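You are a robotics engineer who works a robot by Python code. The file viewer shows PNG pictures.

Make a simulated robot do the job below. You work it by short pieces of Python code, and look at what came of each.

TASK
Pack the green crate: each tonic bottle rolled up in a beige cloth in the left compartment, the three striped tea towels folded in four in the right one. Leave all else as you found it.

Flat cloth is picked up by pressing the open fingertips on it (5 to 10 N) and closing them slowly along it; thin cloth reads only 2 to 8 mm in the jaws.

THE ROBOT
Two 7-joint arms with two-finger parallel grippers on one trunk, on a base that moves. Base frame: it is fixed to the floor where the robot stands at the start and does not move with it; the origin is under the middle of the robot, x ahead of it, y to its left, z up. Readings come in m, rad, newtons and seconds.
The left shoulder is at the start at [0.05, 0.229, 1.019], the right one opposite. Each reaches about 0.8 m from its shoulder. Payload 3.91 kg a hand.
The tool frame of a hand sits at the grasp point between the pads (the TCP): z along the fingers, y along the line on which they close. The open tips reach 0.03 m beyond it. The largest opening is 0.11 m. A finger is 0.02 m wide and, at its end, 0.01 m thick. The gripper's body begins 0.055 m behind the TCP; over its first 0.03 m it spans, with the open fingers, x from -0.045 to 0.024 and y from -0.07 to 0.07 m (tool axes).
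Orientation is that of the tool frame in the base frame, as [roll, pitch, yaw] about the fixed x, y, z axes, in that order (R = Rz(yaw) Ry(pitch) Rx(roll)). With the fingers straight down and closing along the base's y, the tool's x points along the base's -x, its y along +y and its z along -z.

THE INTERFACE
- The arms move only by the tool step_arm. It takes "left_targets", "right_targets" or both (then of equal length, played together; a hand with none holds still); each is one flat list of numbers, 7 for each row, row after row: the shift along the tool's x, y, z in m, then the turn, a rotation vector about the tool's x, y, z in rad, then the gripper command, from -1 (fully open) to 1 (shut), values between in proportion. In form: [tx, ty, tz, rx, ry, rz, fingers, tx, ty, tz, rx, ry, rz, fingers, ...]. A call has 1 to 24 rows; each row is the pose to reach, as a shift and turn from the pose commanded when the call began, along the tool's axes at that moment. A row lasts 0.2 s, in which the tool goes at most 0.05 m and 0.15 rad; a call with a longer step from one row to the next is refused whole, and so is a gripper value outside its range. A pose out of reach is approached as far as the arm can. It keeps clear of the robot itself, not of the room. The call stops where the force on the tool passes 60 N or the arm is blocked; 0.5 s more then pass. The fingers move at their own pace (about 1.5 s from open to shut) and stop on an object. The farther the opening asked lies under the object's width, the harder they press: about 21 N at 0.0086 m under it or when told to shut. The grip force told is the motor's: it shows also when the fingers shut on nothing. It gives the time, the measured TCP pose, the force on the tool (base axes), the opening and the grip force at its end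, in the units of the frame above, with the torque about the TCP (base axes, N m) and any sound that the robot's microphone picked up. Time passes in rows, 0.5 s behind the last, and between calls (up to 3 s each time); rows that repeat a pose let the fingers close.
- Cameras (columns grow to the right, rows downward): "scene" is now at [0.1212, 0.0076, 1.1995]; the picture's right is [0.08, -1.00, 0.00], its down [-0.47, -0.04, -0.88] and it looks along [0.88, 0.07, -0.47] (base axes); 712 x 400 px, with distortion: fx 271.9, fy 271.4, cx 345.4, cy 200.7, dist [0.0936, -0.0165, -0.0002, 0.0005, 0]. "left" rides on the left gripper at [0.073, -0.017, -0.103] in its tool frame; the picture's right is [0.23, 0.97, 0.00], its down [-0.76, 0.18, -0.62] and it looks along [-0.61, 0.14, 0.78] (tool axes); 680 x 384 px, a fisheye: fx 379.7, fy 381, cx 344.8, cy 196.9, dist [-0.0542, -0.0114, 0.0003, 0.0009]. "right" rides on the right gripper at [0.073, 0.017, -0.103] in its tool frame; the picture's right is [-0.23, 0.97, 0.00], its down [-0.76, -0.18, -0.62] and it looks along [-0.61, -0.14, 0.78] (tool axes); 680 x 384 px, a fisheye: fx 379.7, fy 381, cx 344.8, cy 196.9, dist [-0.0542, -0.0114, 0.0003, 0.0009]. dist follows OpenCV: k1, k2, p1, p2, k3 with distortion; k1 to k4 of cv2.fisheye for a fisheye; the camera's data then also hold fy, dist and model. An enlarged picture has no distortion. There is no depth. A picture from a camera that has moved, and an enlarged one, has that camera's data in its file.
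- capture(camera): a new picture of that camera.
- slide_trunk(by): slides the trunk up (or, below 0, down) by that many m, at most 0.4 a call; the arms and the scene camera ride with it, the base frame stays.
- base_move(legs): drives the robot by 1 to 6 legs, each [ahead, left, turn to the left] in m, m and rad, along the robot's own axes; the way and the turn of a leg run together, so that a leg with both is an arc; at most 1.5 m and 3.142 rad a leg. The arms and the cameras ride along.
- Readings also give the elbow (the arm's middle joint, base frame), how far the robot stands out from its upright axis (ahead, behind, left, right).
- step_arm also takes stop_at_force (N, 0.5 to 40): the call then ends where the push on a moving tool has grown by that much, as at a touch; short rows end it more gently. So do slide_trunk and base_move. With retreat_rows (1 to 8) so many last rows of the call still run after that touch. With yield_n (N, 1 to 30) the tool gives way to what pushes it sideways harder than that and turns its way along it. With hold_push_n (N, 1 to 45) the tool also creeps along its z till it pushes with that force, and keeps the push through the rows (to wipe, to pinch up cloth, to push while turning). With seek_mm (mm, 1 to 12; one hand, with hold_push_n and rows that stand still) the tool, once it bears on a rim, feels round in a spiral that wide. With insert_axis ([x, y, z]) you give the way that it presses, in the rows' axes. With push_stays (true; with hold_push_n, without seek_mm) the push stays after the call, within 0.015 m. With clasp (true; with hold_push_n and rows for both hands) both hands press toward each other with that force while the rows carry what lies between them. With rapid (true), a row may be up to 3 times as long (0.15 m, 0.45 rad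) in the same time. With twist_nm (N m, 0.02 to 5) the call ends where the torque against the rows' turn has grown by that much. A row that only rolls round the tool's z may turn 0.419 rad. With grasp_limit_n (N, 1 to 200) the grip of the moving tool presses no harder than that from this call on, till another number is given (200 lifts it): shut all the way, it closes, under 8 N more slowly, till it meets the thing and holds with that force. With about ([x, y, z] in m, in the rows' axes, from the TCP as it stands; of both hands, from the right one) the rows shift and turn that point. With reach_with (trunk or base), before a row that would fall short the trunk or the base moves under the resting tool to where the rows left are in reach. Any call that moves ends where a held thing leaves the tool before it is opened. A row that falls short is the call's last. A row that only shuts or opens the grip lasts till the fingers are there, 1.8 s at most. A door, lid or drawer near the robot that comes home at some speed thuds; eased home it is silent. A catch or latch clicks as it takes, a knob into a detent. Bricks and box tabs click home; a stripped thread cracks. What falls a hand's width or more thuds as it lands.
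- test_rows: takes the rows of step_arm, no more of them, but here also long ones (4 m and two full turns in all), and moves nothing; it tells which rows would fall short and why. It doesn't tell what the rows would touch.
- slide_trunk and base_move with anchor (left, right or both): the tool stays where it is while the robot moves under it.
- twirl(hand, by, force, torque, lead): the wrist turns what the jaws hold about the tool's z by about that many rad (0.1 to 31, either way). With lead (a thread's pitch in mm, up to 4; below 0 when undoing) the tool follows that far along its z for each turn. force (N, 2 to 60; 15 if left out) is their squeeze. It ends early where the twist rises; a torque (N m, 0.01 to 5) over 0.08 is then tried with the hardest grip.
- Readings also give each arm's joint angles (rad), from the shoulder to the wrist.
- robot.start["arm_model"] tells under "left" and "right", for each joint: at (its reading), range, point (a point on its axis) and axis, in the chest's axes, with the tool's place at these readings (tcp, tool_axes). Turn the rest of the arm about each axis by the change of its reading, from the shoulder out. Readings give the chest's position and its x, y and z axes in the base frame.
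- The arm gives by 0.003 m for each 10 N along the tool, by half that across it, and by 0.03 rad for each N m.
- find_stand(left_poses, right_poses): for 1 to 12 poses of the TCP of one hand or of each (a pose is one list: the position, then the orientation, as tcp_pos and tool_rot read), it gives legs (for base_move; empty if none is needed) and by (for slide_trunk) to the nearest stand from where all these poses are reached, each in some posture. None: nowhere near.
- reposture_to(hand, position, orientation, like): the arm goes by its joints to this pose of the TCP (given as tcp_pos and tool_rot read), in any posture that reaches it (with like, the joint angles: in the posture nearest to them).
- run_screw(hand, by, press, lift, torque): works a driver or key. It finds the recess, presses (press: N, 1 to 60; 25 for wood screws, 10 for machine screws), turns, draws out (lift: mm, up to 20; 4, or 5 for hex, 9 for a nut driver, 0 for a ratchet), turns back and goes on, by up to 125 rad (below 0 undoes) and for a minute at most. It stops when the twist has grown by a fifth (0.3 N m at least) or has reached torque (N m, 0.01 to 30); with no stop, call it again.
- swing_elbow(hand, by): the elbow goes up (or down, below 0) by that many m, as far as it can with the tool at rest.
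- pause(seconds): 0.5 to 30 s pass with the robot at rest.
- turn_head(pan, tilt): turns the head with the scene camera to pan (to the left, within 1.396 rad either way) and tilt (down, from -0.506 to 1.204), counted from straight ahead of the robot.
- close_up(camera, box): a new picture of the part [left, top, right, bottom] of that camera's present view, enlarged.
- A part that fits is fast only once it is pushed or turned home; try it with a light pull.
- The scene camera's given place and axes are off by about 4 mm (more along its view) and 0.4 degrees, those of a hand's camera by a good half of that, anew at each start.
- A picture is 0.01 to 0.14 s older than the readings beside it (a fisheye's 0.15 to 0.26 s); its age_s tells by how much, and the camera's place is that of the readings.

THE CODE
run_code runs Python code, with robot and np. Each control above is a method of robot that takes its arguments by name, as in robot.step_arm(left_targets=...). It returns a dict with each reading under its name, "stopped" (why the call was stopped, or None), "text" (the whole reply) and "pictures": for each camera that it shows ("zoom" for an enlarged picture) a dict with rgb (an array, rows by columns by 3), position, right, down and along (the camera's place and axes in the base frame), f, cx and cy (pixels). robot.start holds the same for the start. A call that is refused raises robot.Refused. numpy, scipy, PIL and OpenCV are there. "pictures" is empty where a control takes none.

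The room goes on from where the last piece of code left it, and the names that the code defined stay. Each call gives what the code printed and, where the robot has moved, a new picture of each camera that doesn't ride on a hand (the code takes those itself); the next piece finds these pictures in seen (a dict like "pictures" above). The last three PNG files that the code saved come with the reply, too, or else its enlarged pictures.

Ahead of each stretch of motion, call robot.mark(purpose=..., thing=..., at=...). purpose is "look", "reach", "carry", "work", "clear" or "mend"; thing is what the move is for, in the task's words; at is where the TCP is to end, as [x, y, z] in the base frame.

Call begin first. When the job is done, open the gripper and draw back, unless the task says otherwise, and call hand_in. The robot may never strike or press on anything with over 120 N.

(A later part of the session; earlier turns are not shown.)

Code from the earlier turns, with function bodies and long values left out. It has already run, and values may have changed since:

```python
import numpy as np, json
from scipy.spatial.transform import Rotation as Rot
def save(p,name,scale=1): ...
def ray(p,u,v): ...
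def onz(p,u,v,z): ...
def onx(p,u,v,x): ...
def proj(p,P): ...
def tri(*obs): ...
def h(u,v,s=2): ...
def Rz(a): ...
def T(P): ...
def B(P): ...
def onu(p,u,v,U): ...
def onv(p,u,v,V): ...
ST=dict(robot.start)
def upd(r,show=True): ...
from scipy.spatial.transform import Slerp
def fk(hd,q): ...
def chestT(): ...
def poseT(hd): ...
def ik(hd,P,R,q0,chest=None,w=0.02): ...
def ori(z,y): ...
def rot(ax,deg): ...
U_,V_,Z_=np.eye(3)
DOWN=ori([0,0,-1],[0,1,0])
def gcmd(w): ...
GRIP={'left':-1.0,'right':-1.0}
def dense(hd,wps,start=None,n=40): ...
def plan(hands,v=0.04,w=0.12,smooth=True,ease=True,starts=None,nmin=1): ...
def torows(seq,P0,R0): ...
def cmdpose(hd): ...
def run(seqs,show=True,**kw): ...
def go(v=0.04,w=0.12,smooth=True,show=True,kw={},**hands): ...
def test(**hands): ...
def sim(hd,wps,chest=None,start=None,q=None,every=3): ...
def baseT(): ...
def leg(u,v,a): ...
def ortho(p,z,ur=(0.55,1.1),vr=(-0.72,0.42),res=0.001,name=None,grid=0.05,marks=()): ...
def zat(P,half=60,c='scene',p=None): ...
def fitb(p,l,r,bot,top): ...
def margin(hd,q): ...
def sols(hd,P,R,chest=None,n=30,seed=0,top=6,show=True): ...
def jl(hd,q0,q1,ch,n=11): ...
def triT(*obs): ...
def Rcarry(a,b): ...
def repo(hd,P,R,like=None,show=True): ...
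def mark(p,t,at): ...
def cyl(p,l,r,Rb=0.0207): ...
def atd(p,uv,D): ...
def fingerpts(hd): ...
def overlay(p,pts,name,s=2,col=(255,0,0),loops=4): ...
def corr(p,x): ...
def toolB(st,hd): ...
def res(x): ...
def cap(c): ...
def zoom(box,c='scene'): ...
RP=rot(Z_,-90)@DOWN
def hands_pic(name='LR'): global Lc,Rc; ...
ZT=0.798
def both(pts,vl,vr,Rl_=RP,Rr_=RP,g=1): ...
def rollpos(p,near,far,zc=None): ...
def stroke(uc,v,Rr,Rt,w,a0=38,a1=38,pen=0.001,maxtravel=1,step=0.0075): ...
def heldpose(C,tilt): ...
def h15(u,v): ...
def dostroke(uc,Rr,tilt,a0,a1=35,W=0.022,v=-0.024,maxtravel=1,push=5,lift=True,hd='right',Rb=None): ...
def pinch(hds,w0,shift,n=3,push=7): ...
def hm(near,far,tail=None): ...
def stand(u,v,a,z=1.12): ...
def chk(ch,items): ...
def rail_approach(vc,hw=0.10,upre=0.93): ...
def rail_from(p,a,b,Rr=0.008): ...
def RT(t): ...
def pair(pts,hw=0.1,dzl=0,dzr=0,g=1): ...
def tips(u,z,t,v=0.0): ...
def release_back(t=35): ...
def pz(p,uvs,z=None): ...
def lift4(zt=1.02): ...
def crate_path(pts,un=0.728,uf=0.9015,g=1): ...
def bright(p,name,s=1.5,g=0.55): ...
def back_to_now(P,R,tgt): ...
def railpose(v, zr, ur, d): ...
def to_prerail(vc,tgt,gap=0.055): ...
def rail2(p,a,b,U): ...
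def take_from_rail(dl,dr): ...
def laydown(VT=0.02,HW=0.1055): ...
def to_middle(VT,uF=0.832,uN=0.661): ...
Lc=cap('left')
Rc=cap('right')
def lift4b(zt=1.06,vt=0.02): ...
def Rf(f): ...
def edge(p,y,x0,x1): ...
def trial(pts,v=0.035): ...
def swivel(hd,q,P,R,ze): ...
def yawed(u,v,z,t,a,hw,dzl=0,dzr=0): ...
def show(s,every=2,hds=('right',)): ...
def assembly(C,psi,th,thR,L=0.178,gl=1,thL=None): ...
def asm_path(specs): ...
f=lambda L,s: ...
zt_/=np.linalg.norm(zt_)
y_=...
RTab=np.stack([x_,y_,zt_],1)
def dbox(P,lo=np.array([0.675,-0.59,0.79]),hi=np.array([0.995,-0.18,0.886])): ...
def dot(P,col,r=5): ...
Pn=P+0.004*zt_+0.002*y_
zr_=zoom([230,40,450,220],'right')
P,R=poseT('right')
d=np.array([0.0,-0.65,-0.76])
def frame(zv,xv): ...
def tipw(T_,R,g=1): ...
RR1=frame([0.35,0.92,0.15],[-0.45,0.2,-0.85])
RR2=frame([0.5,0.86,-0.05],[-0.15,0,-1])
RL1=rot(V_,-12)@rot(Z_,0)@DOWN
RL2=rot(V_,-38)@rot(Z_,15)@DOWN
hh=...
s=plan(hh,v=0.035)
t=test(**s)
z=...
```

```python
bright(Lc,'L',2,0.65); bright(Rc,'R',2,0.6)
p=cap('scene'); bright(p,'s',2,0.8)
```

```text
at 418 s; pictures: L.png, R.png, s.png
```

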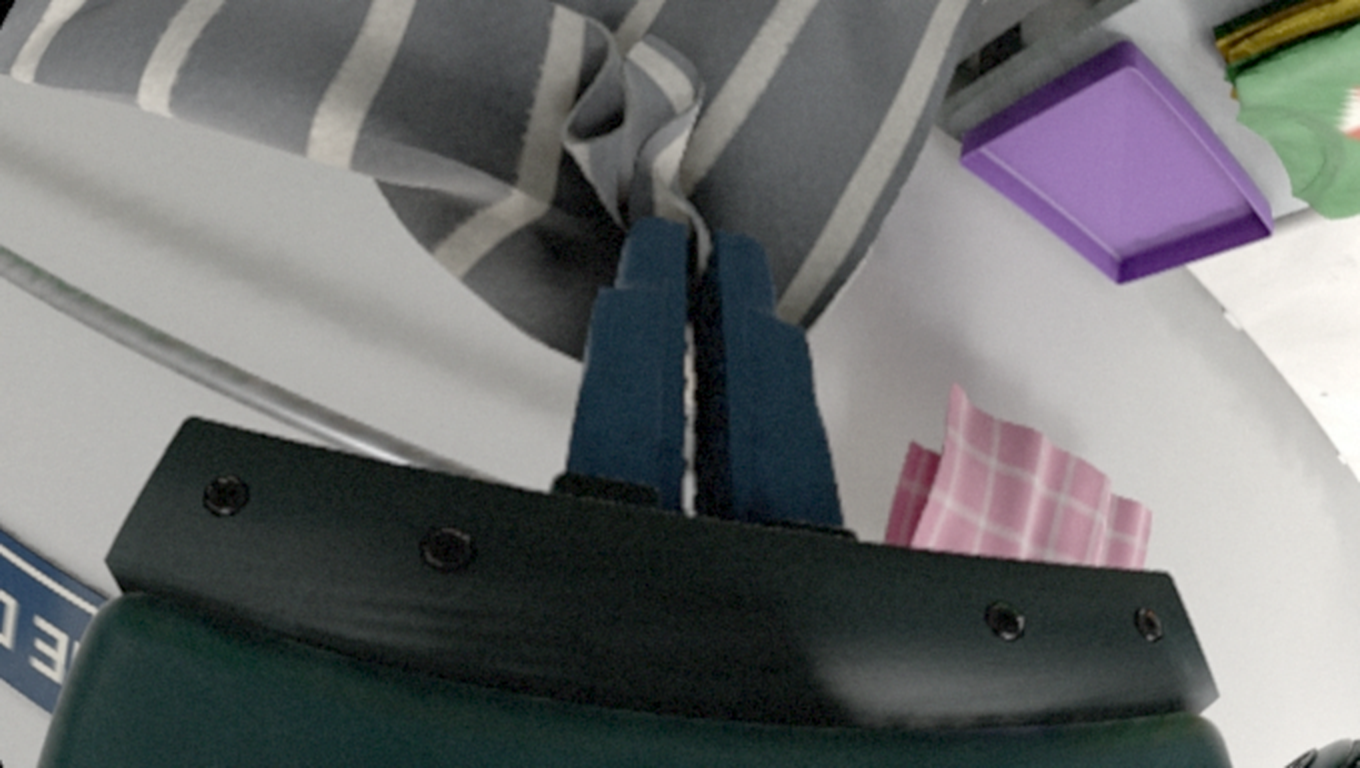

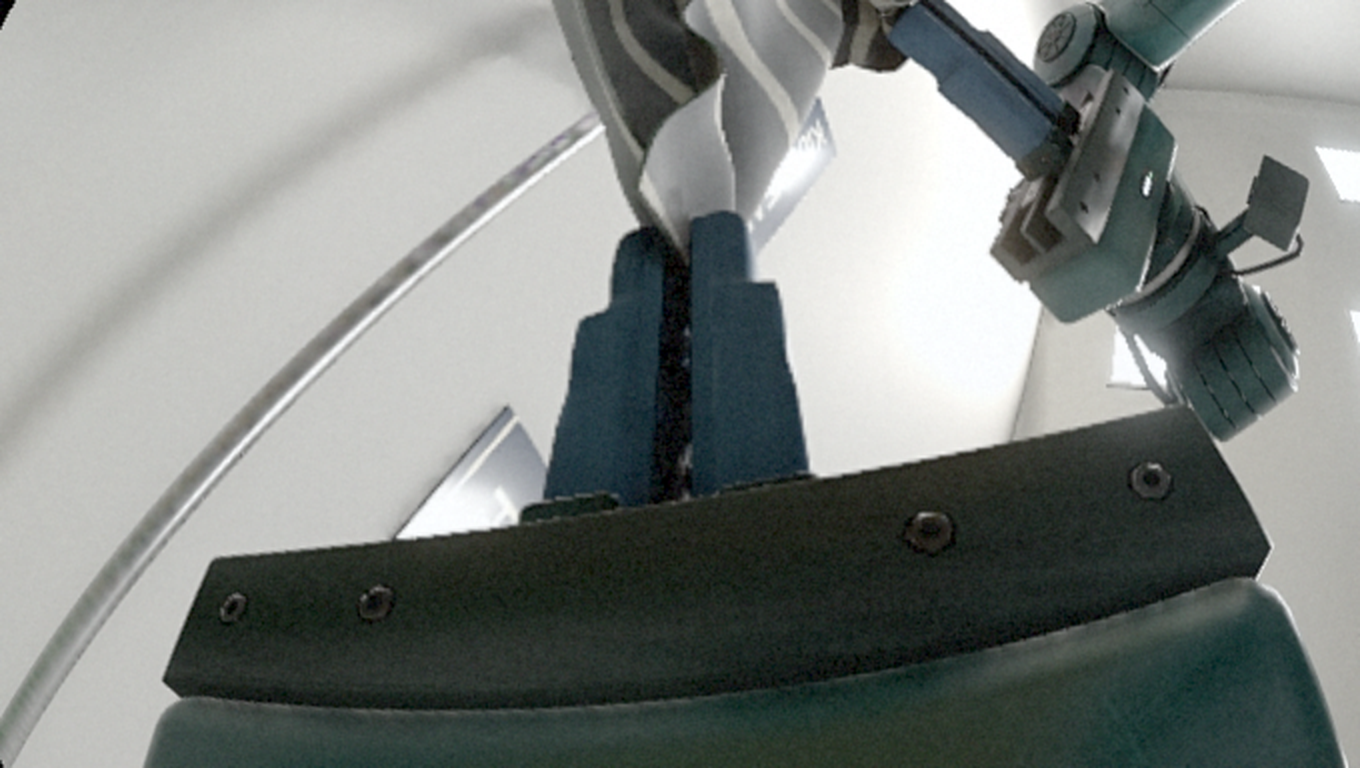

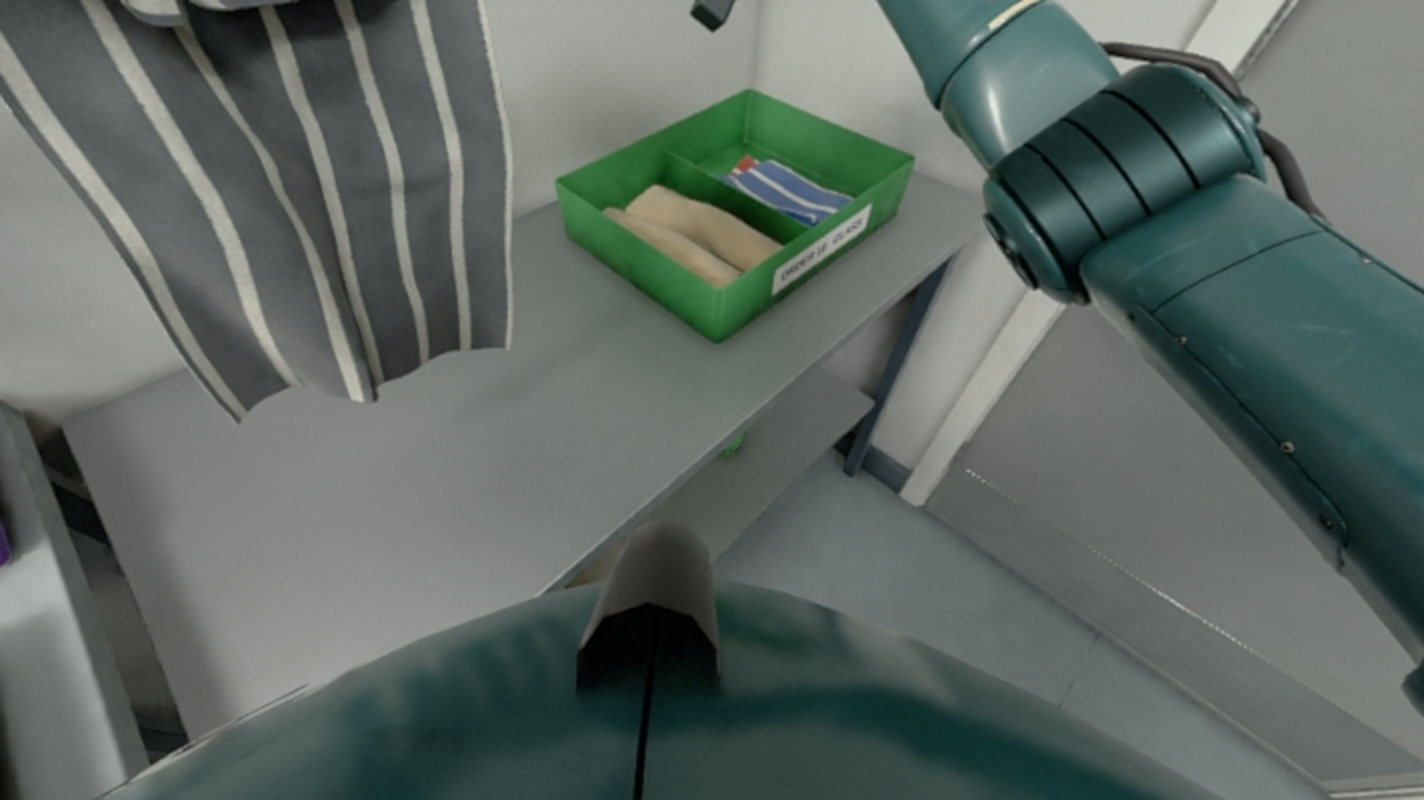

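```python
for u0 in(0.76,0.78,0.80):
    print(u0,[onu(p,x/2,y/2,u0).round(3) for x,y in[(240,421),(372,402),(510,348)]])
for hd in('left','right'):
    P,R=poseT(hd); print(hd,P+0.03*R[:,2])
print([onu(Lc,*h(x,y),0.785).round(3) for x,y in[(22,80),(153,112),(330,165),(535,200)]])
```

```text
0.76 [array([0.76 , 0.237, 0.964]), array([0.76 , 0.165, 0.921]), array([0.76 , 0.038, 0.894])]
0.78 [array([0.78 , 0.24 , 0.948]), array([0.78 , 0.164, 0.902]), array([0.78 , 0.031, 0.874])]
0.8 [array([0.8  , 0.243, 0.931]), array([0.8  , 0.163, 0.883]), array([0.8  , 0.024, 0.853])]
left [0.78   0.1502 1.2254]
right [ 0.7791 -0.0445  1.2259]
[array([ 0.785, -0.02 ,  1.24 ]), array([0.785, 0.029, 1.236]), array([0.785, 0.075, 1.233]), array([0.785, 0.116, 1.223])]
at 418 s; pictures: none, as the robot has not moved
```

```python
RR3=frame([0.88,0.44,-0.15],[0,0,-1]); RL3=rot(V_,-38)@rot(Z_,15)@DOWN
hh=dict(left=[tipw([0.885,0.122,1.178],RL3)],right=[tipw([0.885,-0.082,1.228],RR3)])
s=plan(hh,v=0.025,w=0.08); print(len(s['left'])); t=test(**s); show(s,3,('left','right'))
if 'every row' in t['text']:
    r=run(s); hands_pic(); p=cap('scene'); z=zat([0.88,0.02,0.92],150); bright(z,'z',1.5,0.8)
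```

```text
9
TEST: every row is in reach
0 [0.769 0.148 1.246] elb [0.727 0.435 1.345] [ 2.54  0.78 -1.9   1.95  1.67 -1.86  2.  ] 0.000
3 [0.808 0.138 1.228] elb [0.737 0.431 1.332] [ 2.48  0.8  -1.95  1.88  1.57 -1.79  1.93] 0.000
6 [0.847 0.127 1.21 ] elb [0.746 0.425 1.32 ] [ 2.42  0.8  -1.99  1.8   1.5  -1.71  1.86] 0.000
0 [ 0.771 -0.072  1.228] elb [ 0.4   -0.141  1.139] [ 1.47 -0.03 -0.75  0.67  2.21 -1.33 -1.03] 0.000
3 [ 0.806 -0.081  1.23 ] elb [ 0.402 -0.14   1.144] [ 1.49 -0.03 -0.8   0.71  2.11 -1.11 -0.97] 0.000
6 [ 0.841 -0.091  1.232] elb [ 0.407 -0.133  1.154] [ 1.53 -0.06 -0.88  0.71  1.99 -0.89 -0.88] 0.000
L tcpT [0.8673 0.1217 1.2011] w 0.0044 g 4.3 F [0.1, -0.2, -0.8] elbT [0.7503 0.4202 1.3131] q [2.377, 0.805, -2.002, 1.752, 1.457, -1.676, 1.826]
R tcpT [ 0.8589 -0.0946  1.2325] w 0.0031 g 5.9 F [-0.1, -0.2, -0.3] elbT [ 0.4117 -0.1269  1.1599] q [1.552, -0.082, -0.929, 0.682, 1.937, -0.777, -0.836]
t 420.1 stopped: None
  | left joints allow a turn about the tool's z of: [4.712, -1.222] / right joints allow a turn about the tool's z of: [4.014, -2.094] / stops so far: 1
at 422 s; pictures: scene, LR.png, z.png
```

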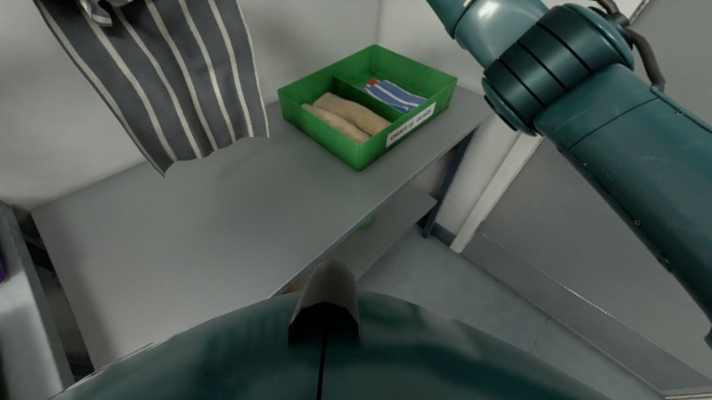

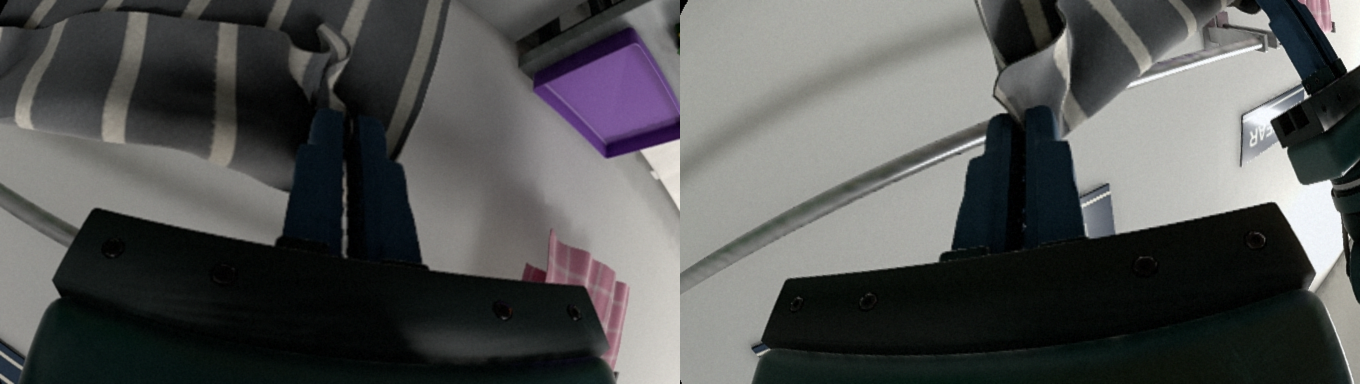

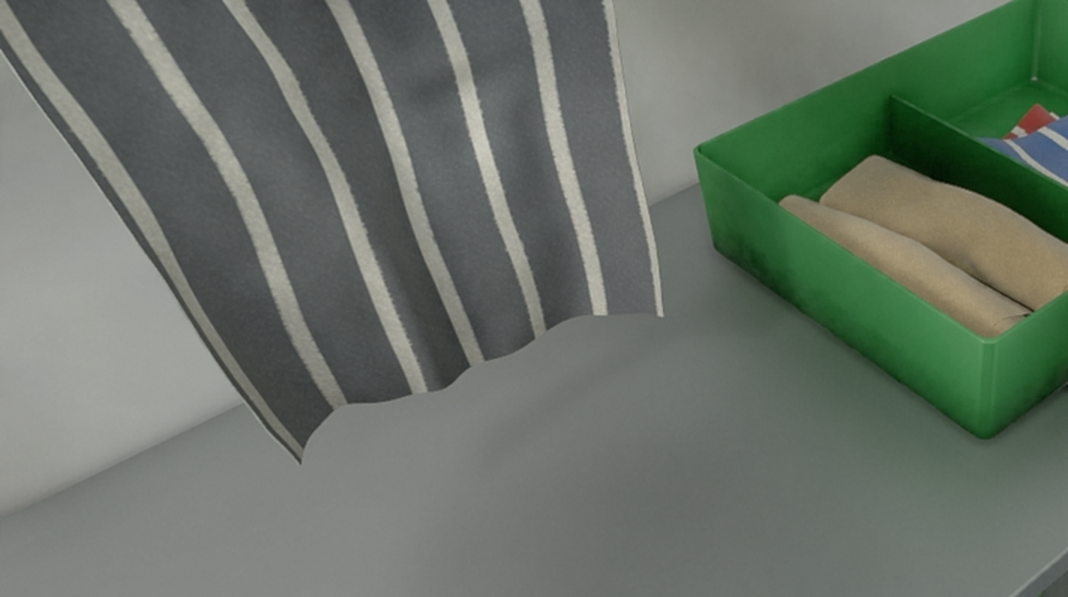

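```python
for u0 in(0.865,0.885,0.905):
    print(u0,[onu(z,x/1.5,y/1.5,u0).round(3) for x,y in[(302,464),(340,405),(420,393),(478,364),(540,336),(598,316),(663,317)]])
print('edges',[onu(z,x/1.5,y/1.5,0.885).round(3) for x,y in[(0,55),(150,262),(612,0),(635,170)]])
```

```text
0.865 [array([0.865, 0.165, 0.898]), array([0.865, 0.133, 0.92 ]), array([0.865, 0.095, 0.903]), array([0.865, 0.059, 0.902]), array([0.865, 0.018, 0.899]), array([ 0.865, -0.021,  0.892]), array([ 0.865, -0.063,  0.867])]
0.885 [array([0.885, 0.165, 0.882]), array([0.885, 0.131, 0.905]), array([0.885, 0.091, 0.887]), array([0.885, 0.054, 0.886]), array([0.885, 0.012, 0.883]), array([ 0.885, -0.029,  0.876]), array([ 0.885, -0.073,  0.849])]
0.905 [array([0.905, 0.164, 0.866]), array([0.905, 0.13 , 0.89 ]), array([0.905, 0.088, 0.872]), array([0.905, 0.049, 0.871]), array([0.905, 0.006, 0.867]), array([ 0.905, -0.036,  0.86 ]), array([ 0.905, -0.083,  0.832])]
edges [array([0.885, 0.164, 1.112]), array([0.885, 0.165, 1.018]), array([ 0.885, -0.094,  1.053]), array([ 0.885, -0.081,  0.958])]
at 422 s; pictures: none, as the robot has not moved
```

```python
Lp=[(0.918,1.128),(0.90,1.093),(0.865,1.072),(0.80,1.01),(0.72,0.93),(0.645,0.855),(0.60,0.824)]
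Rp=[(0.918,1.193),(0.90,1.158),(0.865,1.137),(0.80,1.075),(0.71,0.985),(0.61,0.885),(0.54,0.828)]
RR4=frame([0.55,0.4,-0.73],[-0.7,-0.3,-0.7]); slR=Slerp([0,1],Rot.from_matrix([RR3,RR4]))
fs=[0.05,0.1,0.2,0.4,0.65,0.88,1]
hh=dict(left=[tipw([u,0.11,z_],rot(V_,-38+20*f)@rot(Z_,15)@DOWN) for (u,z_),f in zip(Lp,fs)],right=[tipw([u,-0.09,z_],slR(f).as_matrix()) for (u,z_),f in zip(Rp,fs)])
s=plan(hh,v=0.028); print(len(s['left'])); t=test(**s); show(s,3,('left','right'))
if 'every row' in t['text']:
    mark('mend','grey striped tea towel',s['left'][-1][0])
    r=run(s); hands_pic(); p=cap('scene'); ortho(p,ZT+0.003,(0.5,1.0),(-0.3,0.3),0.0008,'o')
```

```text
22
TEST: right hand would fall short: row 2, 3 (row 2: the arm is stretched; short by 0.006 m and 0.0 rad; another posture of the arm reaches the last pose; with reach_with the robot looks for a place from which the rows are in reach)
0 [0.879 0.118 1.192] elb [0.754 0.417 1.309] [ 2.35  0.8  -2.01  1.72  1.44 -1.65  1.81] 0.000
3 [0.886 0.11  1.121] elb [0.767 0.41  1.285] [ 2.23  0.82 -2.06  1.77  1.37 -1.54  1.9 ] 0.000
6 [0.82  0.11  1.072] elb [0.771 0.403 1.278] [ 2.19  0.81 -2.06  1.98  1.4  -1.55  2.13] 0.000
9 [0.764 0.11  1.015] elb [0.776 0.38  1.264] [ 2.09  0.76 -2.08  2.12  1.38 -1.51  2.35] 0.000
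12 [0.712 0.11  0.962] elb [0.78  0.346 1.246] [ 1.98  0.67 -2.09  2.2   1.33 -1.46  2.56] 0.000
15 [0.667 0.11  0.914] elb [0.779 0.308 1.22 ] [ 1.85  0.56 -2.11  2.23  1.26 -1.43  2.74] 0.000
18 [0.624 0.11  0.875] elb [0.773 0.272 1.191] [ 1.73  0.45 -2.12  2.24  1.2  -1.4   2.89] 0.000
21 [0.591 0.11  0.853] elb [0.765 0.25  1.161] [ 1.63  0.38 -2.09  2.23  1.15 -1.43  2.97] 0.000
0 [ 0.871 -0.097  1.228] elb [ 0.424 -0.109  1.17 ] [ 1.58 -0.15 -0.9   0.53  1.97 -0.81 -0.94] 0.000
3 [ 0.877 -0.103  1.168] elb [ 0.448 -0.061  1.189] [ 1.64 -0.33 -0.81  0.06  2.05 -0.95 -1.25] 0.004
6 [ 0.812 -0.103  1.122] elb [ 0.441 -0.078  1.182] [ 1.62 -0.27 -0.87  0.06  2.   -1.19 -1.22] 0.034
9 [ 0.753 -0.103  1.065] elb [ 0.435 -0.092  1.163] [ 1.56 -0.22 -0.91  0.06  1.95 -1.37 -1.23] 0.057
12 [ 0.694 -0.103  1.007] elb [ 0.427 -0.104  1.137] [ 1.48 -0.17 -0.95  0.06  1.9  -1.52 -1.27] 0.077
15 [ 0.636 -0.103  0.948] elb [ 0.415 -0.116  1.104] [ 1.37 -0.11 -0.97  0.06  1.86 -1.62 -1.35] 0.095
18 [ 0.576 -0.102  0.892] elb [ 0.396 -0.126  1.066] [ 1.24 -0.04 -0.98  0.06  1.82 -1.68 -1.45] 0.109
21 [ 0.523 -0.102  0.85 ] elb [ 0.373 -0.135  1.033] [ 1.13  0.03 -0.97  0.06  1.8  -1.72 -1.56] 0.120
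at 422 s; pictures: scene
```

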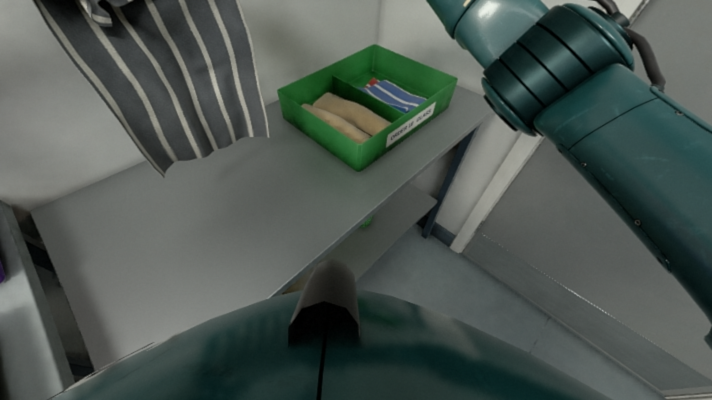

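```python
Lp=[(0.908,1.128),(0.895,1.093),(0.86,1.072),(0.795,1.01),(0.715,0.93),(0.64,0.855),(0.595,0.824)]
Rp=[(0.908,1.193),(0.895,1.158),(0.86,1.137),(0.795,1.075),(0.705,0.985),(0.605,0.885),(0.535,0.828)]
RR3b=frame([0.95,0.22,-0.2],[0,0,-1]); RR4=frame([0.55,0.25,-0.78],[-0.7,-0.3,-0.7]); slR=Slerp([0,1],Rot.from_matrix([RR3b,RR4]))
fs=[0.0,0.05,0.15,0.38,0.65,0.88,1]
hh=dict(left=[tipw([u,0.11,z_],rot(V_,-38+20*f)@rot(Z_,15-30*f)@DOWN) for (u,z_),f in zip(Lp,fs)],right=[tipw([u,-0.09,z_],slR(f).as_matrix()) for (u,z_),f in zip(Rp,fs)])
s=plan(hh,v=0.028); print(len(s['left'])); t=test(**s); show(s,3,('left','right'))
if 'every row' in t['text']:
    mark('mend','grey striped tea towel',s['left'][-1][0])
    r=run(s); hands_pic(); p=cap('scene'); ortho(p,ZT+0.003,(0.5,1.0),(-0.3,0.3),0.0008,'o')
```

```text
22
TEST: every row is in reach
0 [0.877 0.118 1.19 ] elb [0.754 0.417 1.309] [ 2.35  0.8  -2.02  1.73  1.44 -1.65  1.82] 0.000
3 [0.877 0.11  1.118] elb [0.766 0.41  1.286] [ 2.24  0.82 -2.07  1.81  1.36 -1.55  1.91] 0.000
6 [0.812 0.11  1.07 ] elb [0.77 0.4  1.28] [ 2.19  0.8  -2.07  2.    1.39 -1.55  2.03] 0.000
9 [0.757 0.11  1.013] elb [0.775 0.376 1.267] [ 2.1   0.74 -2.09  2.13  1.38 -1.5   2.14] 0.000
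12 [0.706 0.11  0.96 ] elb [0.778 0.341 1.249] [ 1.99  0.65 -2.1   2.21  1.34 -1.45  2.25] 0.000
15 [0.661 0.11  0.913] elb [0.776 0.301 1.224] [ 1.87  0.54 -2.12  2.24  1.27 -1.41  2.36] 0.000
18 [0.619 0.11  0.875] elb [0.769 0.264 1.197] [ 1.76  0.42 -2.14  2.24  1.21 -1.38  2.44] 0.000
21 [0.586 0.11  0.853] elb [0.758 0.238 1.177] [ 1.68  0.33 -2.14  2.23  1.18 -1.38  2.49] 0.000
0 [ 0.868 -0.095  1.227] elb [ 0.414 -0.123  1.162] [ 1.56 -0.09 -0.97  0.68  1.9  -0.72 -0.78] 0.000
3 [ 0.867 -0.097  1.166] elb [ 0.394 -0.148  1.145] [ 1.52  0.02 -1.23  0.93  1.61 -0.49 -0.3 ] 0.000
6 [ 0.802 -0.097  1.121] elb [ 0.341 -0.195  1.139] [ 1.5   0.25 -1.34  1.28  1.5  -0.57 -0.07] 0.000
9 [ 0.745 -0.098  1.065] elb [ 0.298 -0.219  1.128] [ 1.47  0.41 -1.41  1.51  1.47 -0.64 -0.01] 0.000
12 [ 0.687 -0.098  1.007] elb [ 0.257 -0.234  1.116] [ 1.42  0.55 -1.48  1.69  1.43 -0.69  0.01] 0.000
15 [ 0.63  -0.098  0.949] elb [ 0.216 -0.242  1.102] [ 1.36  0.68 -1.55  1.83  1.37 -0.69  0.01] 0.000
18 [ 0.57  -0.098  0.893] elb [ 0.175 -0.243  1.089] [ 1.29  0.8  -1.62  1.95  1.3  -0.69 -0.  ] 0.000
21 [ 0.518 -0.098  0.852] elb [ 0.139 -0.241  1.082] [ 1.23  0.91 -1.69  2.03  1.23 -0.66 -0.03] 0.000
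L tcpT [0.5836 0.11   0.8534] w 0.0042 g 4.7 F [0.0, 0.1, -0.4] elbT [0.7571 0.2358 1.1799] q [1.689, 0.326, -2.145, 2.231, 1.192, -1.367, 2.498]
R tcpT [ 0.5164 -0.0972  0.8536] w 0.0031 g 5.5 F [-0.4, 0.2, -0.1] elbT [ 0.1391 -0.2426  1.0891] q [1.258, 0.909, -1.724, 2.033, 1.229, -0.653, -0.01]
t 427.4 stopped: None
  | left joints allow a turn about the tool's z of: [5.585, -0.873] / right joints allow a turn about the tool's z of: [3.142, -3.84] / stops so far: 1
at 427 s; pictures: scene, LR.png, o.png
```

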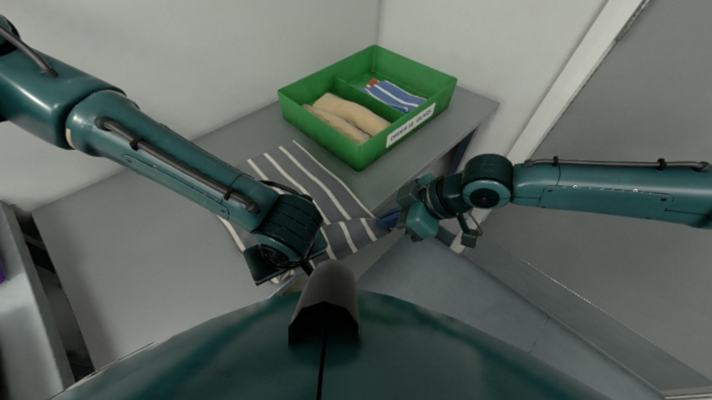

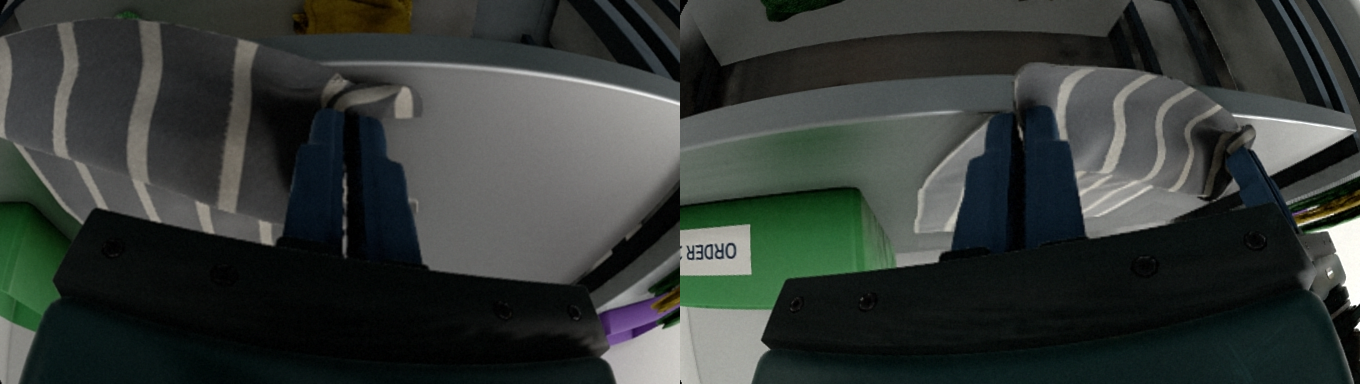

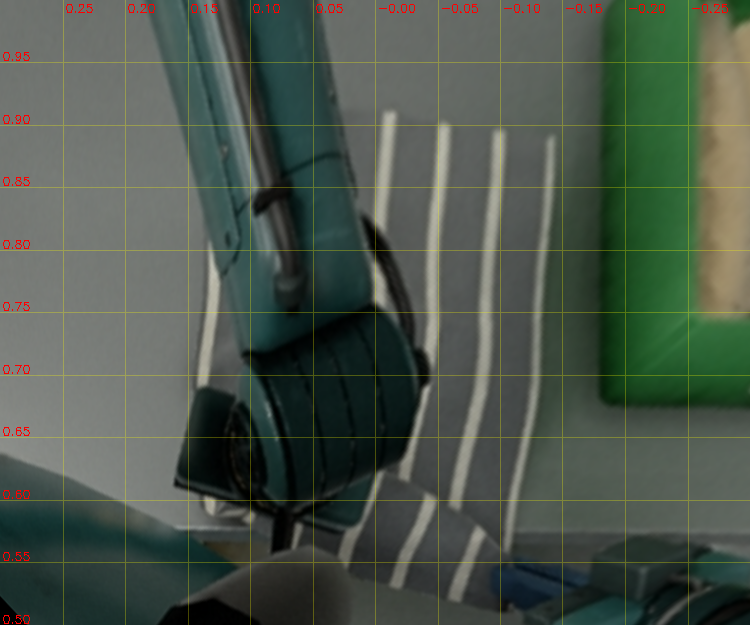

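```python
g=gcmd(0.036)
PL_,RL_=poseT('left'); PR_,RR_=poseT('right')
rel={'left':[(PL_,RL_,gcmd(0.016)),(PL_+[0,0,0.002],RL_,gcmd(0.03)),(PL_+[-0.003,0,0.012],RL_,g),(PL_+[-0.005,0,0.032],RL_,g)],
     'right':[(PR_,RR_,gcmd(0.016)),(PR_-0.004*RR_[:,2],RR_,gcmd(0.03)),(PR_-0.016*RR_[:,2]+[0,-0.004,0],RR_,g),(PR_-0.032*RR_[:,2]+[0,-0.008,0.008],RR_,g)]}
GRIP['left']=GRIP['right']=g
RPL=rot(Z_,-6)@RP; RPR=rot(Z_,174)@RP
slL=Slerp([0,1],Rot.from_matrix([RL_,RPL])); slR=Slerp([0,1],Rot.from_matrix([RR_,RPR]))
nx=dict(left=[([0.62,0.115,0.93],slL(0.35).as_matrix(),g),([0.69,0.115,0.935],slL(0.8).as_matrix(),g),([0.715,0.112,0.895],RPL,g)],
        right=[([0.56,-0.10,0.935],slR(0.35).as_matrix(),g),([0.655,-0.10,0.94],slR(0.8).as_matrix(),g),([0.695,-0.098,0.895],RPR,g)])
s2=plan(nx,starts={hd:rel[hd][-1][:2] for hd in rel}); s={hd:rel[hd]+s2[hd] for hd in rel}; print(len(s['left']))
t=test(**s); show(s,4,('left','right'))
if 'every row' in t['text']:
    mark('mend','grey striped tea towel',[0.715,0.112,0.83])
    r=run(s); hands_pic(); save(Lc,'L',1.5); save(Rc,'R',1.5); p=cap('scene'); ortho(p,ZT+0.003,(0.5,1.0),(-0.3,0.3),0.0008,'o')
```

```text
18
TEST: every row is in reach
0 [0.584 0.11  0.853] elb [0.757 0.236 1.18 ] [ 1.69  0.33 -2.15  2.23  1.19 -1.37  2.5 ] 0.000
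4 [0.583 0.111 0.893] elb [0.76  0.249 1.207] [ 1.78  0.37 -2.08  2.29  1.3  -1.39  2.4 ] 0.000
8 [0.62  0.115 0.93 ] elb [0.779 0.318 1.234] [ 1.9   0.59 -2.06  2.32  1.4  -1.29  1.74] 0.000
12 [0.668 0.115 0.934] elb [0.787 0.37  1.229] [ 1.93  0.76 -2.09  2.21  1.51 -1.22  1.  ] 0.000
16 [0.711 0.113 0.904] elb [0.792 0.38  1.207] [ 1.84  0.8  -2.11  2.03  1.59 -1.18  0.32] 0.000
0 [ 0.516 -0.097  0.854] elb [ 0.139 -0.242  1.089] [ 1.26  0.91 -1.72  2.03  1.23 -0.65 -0.01] 0.000
4 [ 0.505 -0.111  0.895] elb [ 0.123 -0.245  1.112] [ 1.36  0.97 -1.69  2.08  1.39 -0.75 -0.14] 0.000
8 [ 0.56  -0.1    0.935] elb [ 0.213 -0.246  1.139] [ 1.51  0.7  -1.66  1.88  1.6  -1.04 -0.42] 0.000
12 [ 0.625 -0.1    0.939] elb [ 0.307 -0.216  1.154] [ 1.57  0.38 -1.67  1.51  1.68 -1.26 -0.78] 0.000
16 [ 0.688 -0.098  0.906] elb [ 0.392 -0.15   1.143] [ 1.54  0.03 -1.74  1.04  1.65 -1.39 -1.2 ] 0.000
L tcpT [0.7144 0.1122 0.8951] w 0.0356 g 0.1 F [-0.3, 0.0, -0.2] elbT [0.7919 0.3772 1.206 ] q [1.845, 0.792, -2.14, 2.005, 1.59, -1.154, 0.255]
R tcpT [ 0.6953 -0.0984  0.8946] w 0.0356 g 0.1 F [-0.5, 0.0, 0.1] elbT [ 0.4023 -0.1387  1.1368] q [1.529, -0.023, -1.761, 0.963, 1.644, -1.395, -1.267]
t 431.7 stopped: None
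  | left joints allow a turn about the tool's z of: [3.142, -2.793] / right joints allow a turn about the tool's z of: [4.189, -1.745] / stops so far: 1
at 432 s; pictures: scene, L.png, R.png, o.png
```

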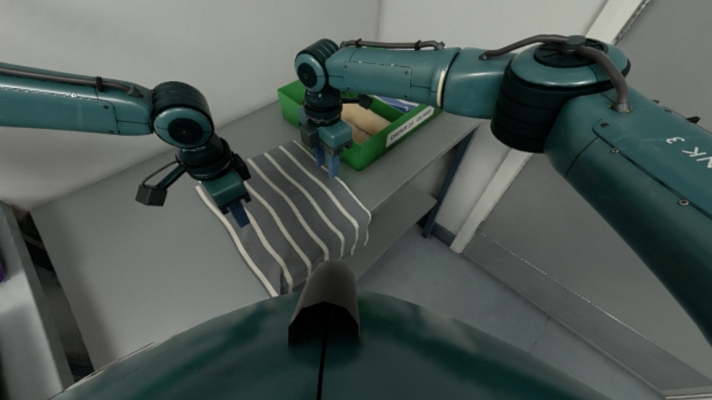

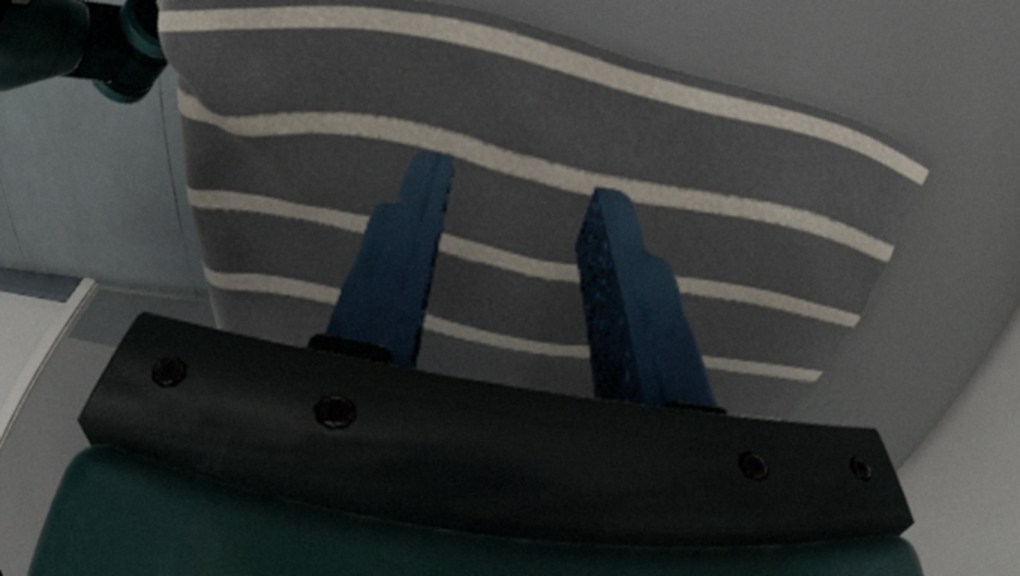

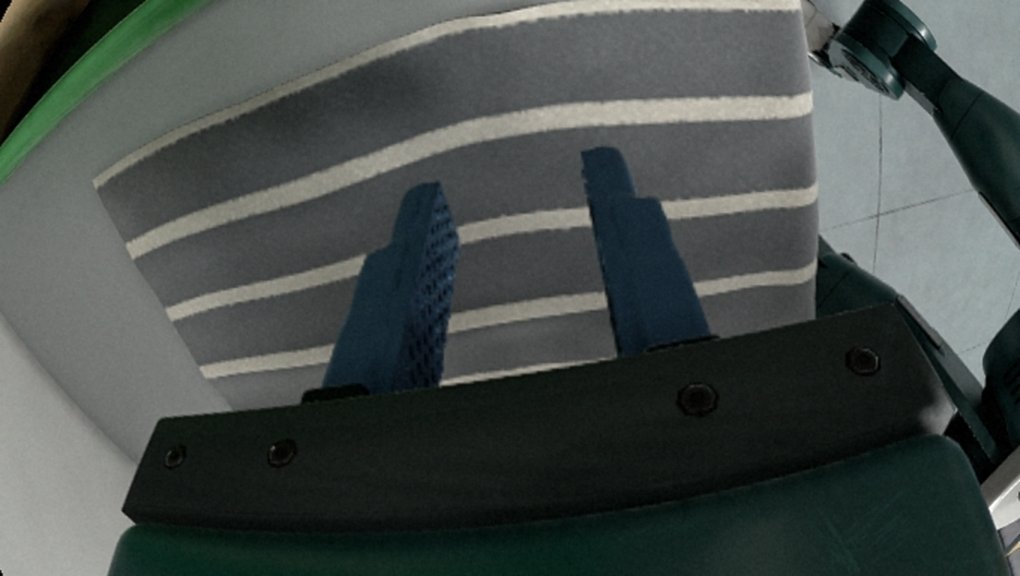

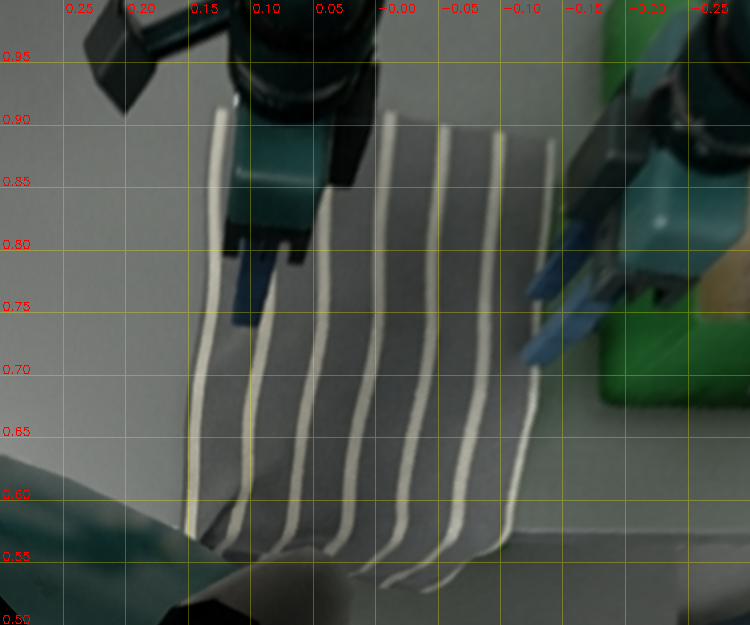

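```python
f=lambda L,s:[(x/s,y/s) for x,y in L]
print('L hem',pz(Lc,f([(929,171),(892,253),(857,321),(820,376)],1.5))[:,:2])
print('L edge',pz(Lc,f([(880,130),(760,95),(640,62),(520,22),(420,2)],1.5))[:,:2])
print('R hem',pz(Rc,f([(94,182),(130,250),(169,314),(204,372)],1.5))[:,:2])
print('R edge',pz(Rc,f([(170,135),(300,72),(430,27),(540,3)],1.5))[:,:2])
z=zat([0.575,-0.03,0.77],60); bright(z,'z',1.5,0.7)
```

```text
L hem [[ 0.9107  0.1271]
 [ 0.91    0.0784]
 [ 0.9104  0.0328]
 [ 0.9069 -0.0101]]
L edge [[0.8697 0.138 ]
 [0.8056 0.1373]
 [0.7558 0.1399]
 [0.7118 0.1482]
 [0.6768 0.1527]]
R hem [[ 0.8937 -0.1504]
 [ 0.8974 -0.1086]
 [ 0.9013 -0.0657]
 [ 0.9089 -0.0226]]
R edge [[ 0.833  -0.1475]
 [ 0.7632 -0.1435]
 [ 0.7112 -0.1395]
 [ 0.6725 -0.135 ]]
at 432 s; pictures: z.png
```

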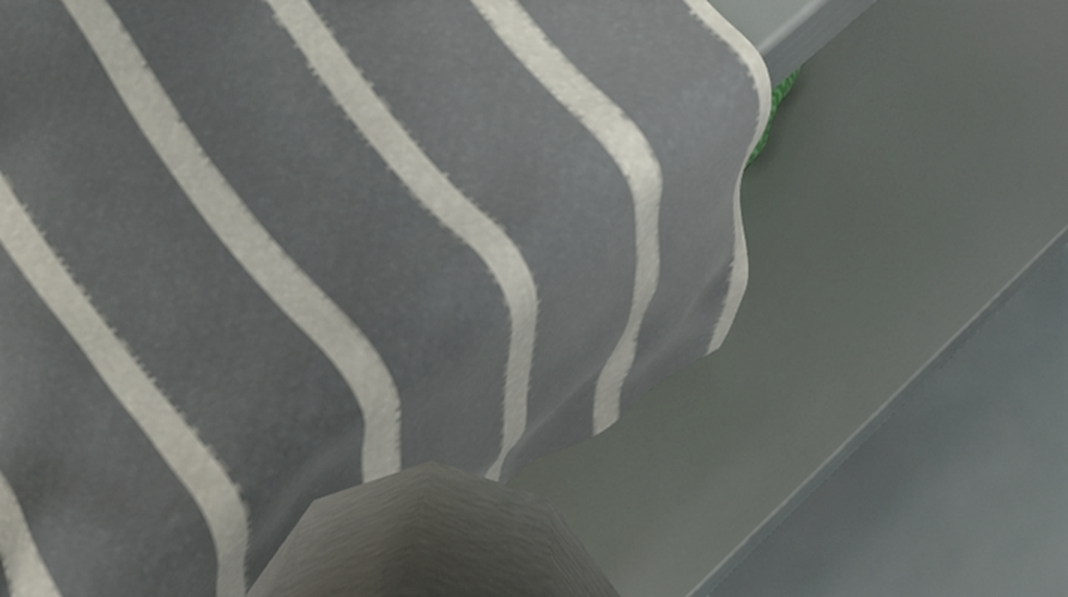

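```python
for u0 in(0.55,0.56,0.57): print(u0,[onu(z,x/1.5,y/1.5,u0).round(3) for x,y in[(772,95),(718,348),(606,430)]])
```

```text
0.55 [array([ 0.55 , -0.082,  0.834]), array([ 0.55 , -0.072,  0.725]), array([ 0.55 , -0.029,  0.738])]
0.56 [array([ 0.56 , -0.096,  0.809]), array([ 0.56 , -0.086,  0.694]), array([ 0.56 , -0.04 ,  0.708])]
0.57 [array([ 0.57 , -0.11 ,  0.784]), array([ 0.57 , -0.099,  0.664]), array([ 0.57 , -0.051,  0.678])]
at 432 s; pictures: none, as the robot has not moved
```

```python
RPL=rot(Z_,-4)@RP; RPR=rot(Z_,176)@RP; g=gcmd(0.036)
PL_t=np.array([0.708,0.119,0.834]); PR_t=np.array([0.694,-0.108,0.834])
sq={}
for hd,Pt,R in(('left',PL_t,RPL),('right',PR_t,RPR)):
    P,_=poseT(hd); sq[hd]=[(P+(Pt-P)*np.array([min(1,1.3*k),min(1,1.3*k),k]),R,g) for k in(0.25,0.58,0.85,0.97,1,1,1,1,1)]
r=run(sq,hold_push_n=7)
if ST['left_wrist_force'][2]>4 and ST['right_wrist_force'][2]>4:
    r=pinch(['left','right'],0.036,dict(left=0*U_,right=0*U_),n=4,push=7)
hands_pic()
```

```text
L tcpT [0.7078 0.1187 0.8302] w 0.0356 g 0.1 F [-0.1, -0.2, 5.4] elbT [0.7954 0.3647 1.1699] q [1.691, 0.763, -2.18, 1.962, 1.445, -1.049, 0.346]
R tcpT [ 0.6948 -0.1074  0.8313] w 0.0359 g 0.2 F [-0.9, -0.4, 6.5] elbT [ 0.4045 -0.1287  1.098 ] q [1.403, -0.049, -1.778, 0.857, 1.569, -1.306, -1.354]
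t 433.6 stopped: None
  | left joints allow a turn about the tool's z of: [3.316, -2.618] / right joints allow a turn about the tool's z of: [4.363, -1.571] / stops so far: 1
L tcpT [0.7072 0.119  0.8297] w 0.0046 g 2.5 F [-0.3, -0.2, 5.9] elbT [0.7952 0.3636 1.17  ] q [1.688, 0.763, -2.178, 1.962, 1.442, -1.051, 0.349]
R tcpT [ 0.695  -0.1076  0.8313] w 0.0022 g 21.2 F [-1.6, 0.1, 8.6] elbT [ 0.4035 -0.1286  1.097 ] q [1.398, -0.047, -1.772, 0.855, 1.564, -1.306, -1.361]
t 440.6 stopped: None
  | left joints allow a turn about the tool's z of: [3.316, -2.618] / right joints allow a turn about the tool's z of: [4.363, -1.571] / stops so far: 1
at 441 s; pictures: scene, LR.png
```

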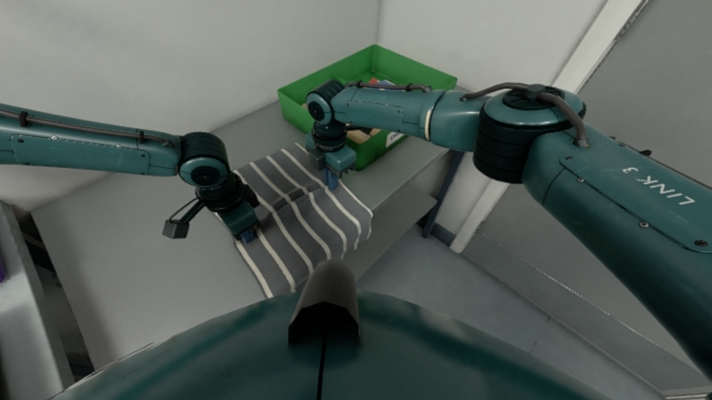

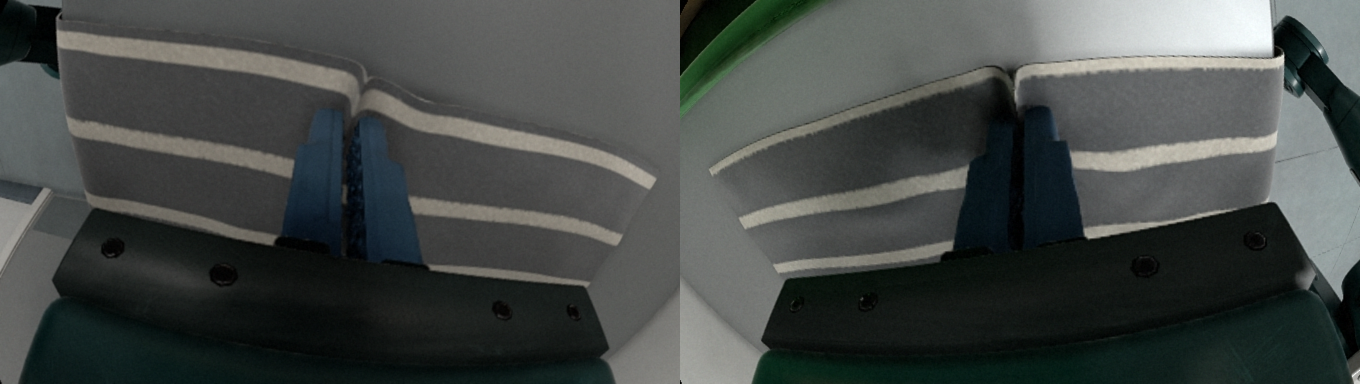

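```python
def RT2(t,hd,a=0): return rot(V_,-t)@rot(Z_,a+(180 if hd=='right' else 0))@RP
tp={hd:poseT(hd)[0]+0.03*poseT(hd)[1][:,2] for hd in('left','right')}; L0=np.linalg.norm((tp['left']-tp['right'])[:2]); HW2=L0/2+0.0015; print(L0)
VT=0.02; hh={}
for hd,s_ in(('left',1),('right',-1)):
    t0=tp[hd]; E=VT+s_*HW2
    hh[hd]=[tipw(t0+[0,0,0.012],RT2(0,hd,-4)),tipw([t0[0]+0.012,t0[1]+(E-t0[1])*0.4,0.90],RT2(10,hd,-3)),tipw([0.74,E,1.005],RT2(28,hd,-1)),tipw([0.81,E,1.055],RT2(42,hd)),tipw([0.883,E,1.05],RT2(47,hd))]
s=plan(hh,v=0.03)
for hd in s:
    P,R=poseT(hd); s[hd]=[(P+[0,0,0.002],R,1),(P+[0,0,0.005],R,1)]+s[hd]
print(len(s['left'])); t=test(**s); show(s,3,('left','right'))
if 'every row' in t['text']:
    mark('work','grey striped tea towel',s['left'][-1][0])
    r=run(s); hands_pic(); z=zat([0.88,0.02,0.92],110); bright(z,'z',1.5,0.8)
```

```text
0.22679207958839567
16
TEST: every row is in reach
0 [0.707 0.119 0.832] elb [0.794 0.366 1.171] [ 1.69  0.77 -2.18  1.97  1.44 -1.05  0.35] 0.000
3 [0.708 0.12  0.873] elb [0.793 0.373 1.194] [ 1.79  0.78 -2.16  2.05  1.46 -1.15  0.4 ] 0.000
6 [0.716 0.128 0.955] elb [0.783 0.387 1.24 ] [ 2.    0.8  -2.12  2.18  1.47 -1.34  0.51] 0.000
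9 [0.727 0.135 1.035] elb [0.767 0.392 1.284] [ 2.2   0.77 -2.08  2.26  1.47 -1.55  0.59] 0.000
12 [0.794 0.135 1.077] elb [0.761 0.41  1.294] [ 2.28  0.8  -2.15  2.19  1.28 -1.61  0.48] 0.000
15 [0.861 0.135 1.07 ] elb [0.767 0.421 1.28 ] [ 2.25  0.85 -2.23  2.06  1.11 -1.53  0.36] 0.000
0 [ 0.695 -0.108  0.833] elb [ 0.403 -0.129  1.098] [ 1.4  -0.04 -1.77  0.86  1.56 -1.31 -1.36] 0.000
3 [ 0.697 -0.107  0.874] elb [ 0.393 -0.146  1.121] [ 1.47  0.02 -1.74  0.99  1.57 -1.32 -1.3 ] 0.000
6 [ 0.705 -0.101  0.955] elb [ 0.368 -0.173  1.16 ] [ 1.6   0.14 -1.66  1.23  1.54 -1.26 -1.2 ] 0.000
9 [ 0.728 -0.095  1.035] elb [ 0.35  -0.185  1.187] [ 1.68  0.21 -1.58  1.36  1.48 -1.14 -1.14] 0.000
12 [ 0.794 -0.095  1.077] elb [ 0.375 -0.164  1.189] [ 1.68  0.1  -1.53  1.17  1.41 -0.96 -1.2 ] 0.000
15 [ 0.861 -0.095  1.07 ] elb [ 0.423 -0.109  1.173] [ 1.63 -0.14 -1.49  0.75  1.44 -0.85 -1.42] 0.000
L tcpT [0.8625 0.1343 1.0678] w 0.0022 g 20.8 F [0.2, -2.0, -0.7] elbT [0.7726 0.4222 1.2681] q [2.196, 0.874, -2.175, 2.059, 1.08, -1.56, 0.346]
R tcpT [ 0.8618 -0.0946  1.0653] w 0.0022 g 21.5 F [-0.6, 1.5, -0.6] elbT [ 0.4244 -0.1083  1.169 ] q [1.614, -0.141, -1.477, 0.752, 1.424, -0.853, -1.414]
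t 444.3 stopped: None
  | left joints allow a turn about the tool's z of: [3.491, -2.793] / right joints allow a turn about the tool's z of: [4.538, -1.571] / stops so far: 1
at 447 s; pictures: scene, LR.png, z.png
```

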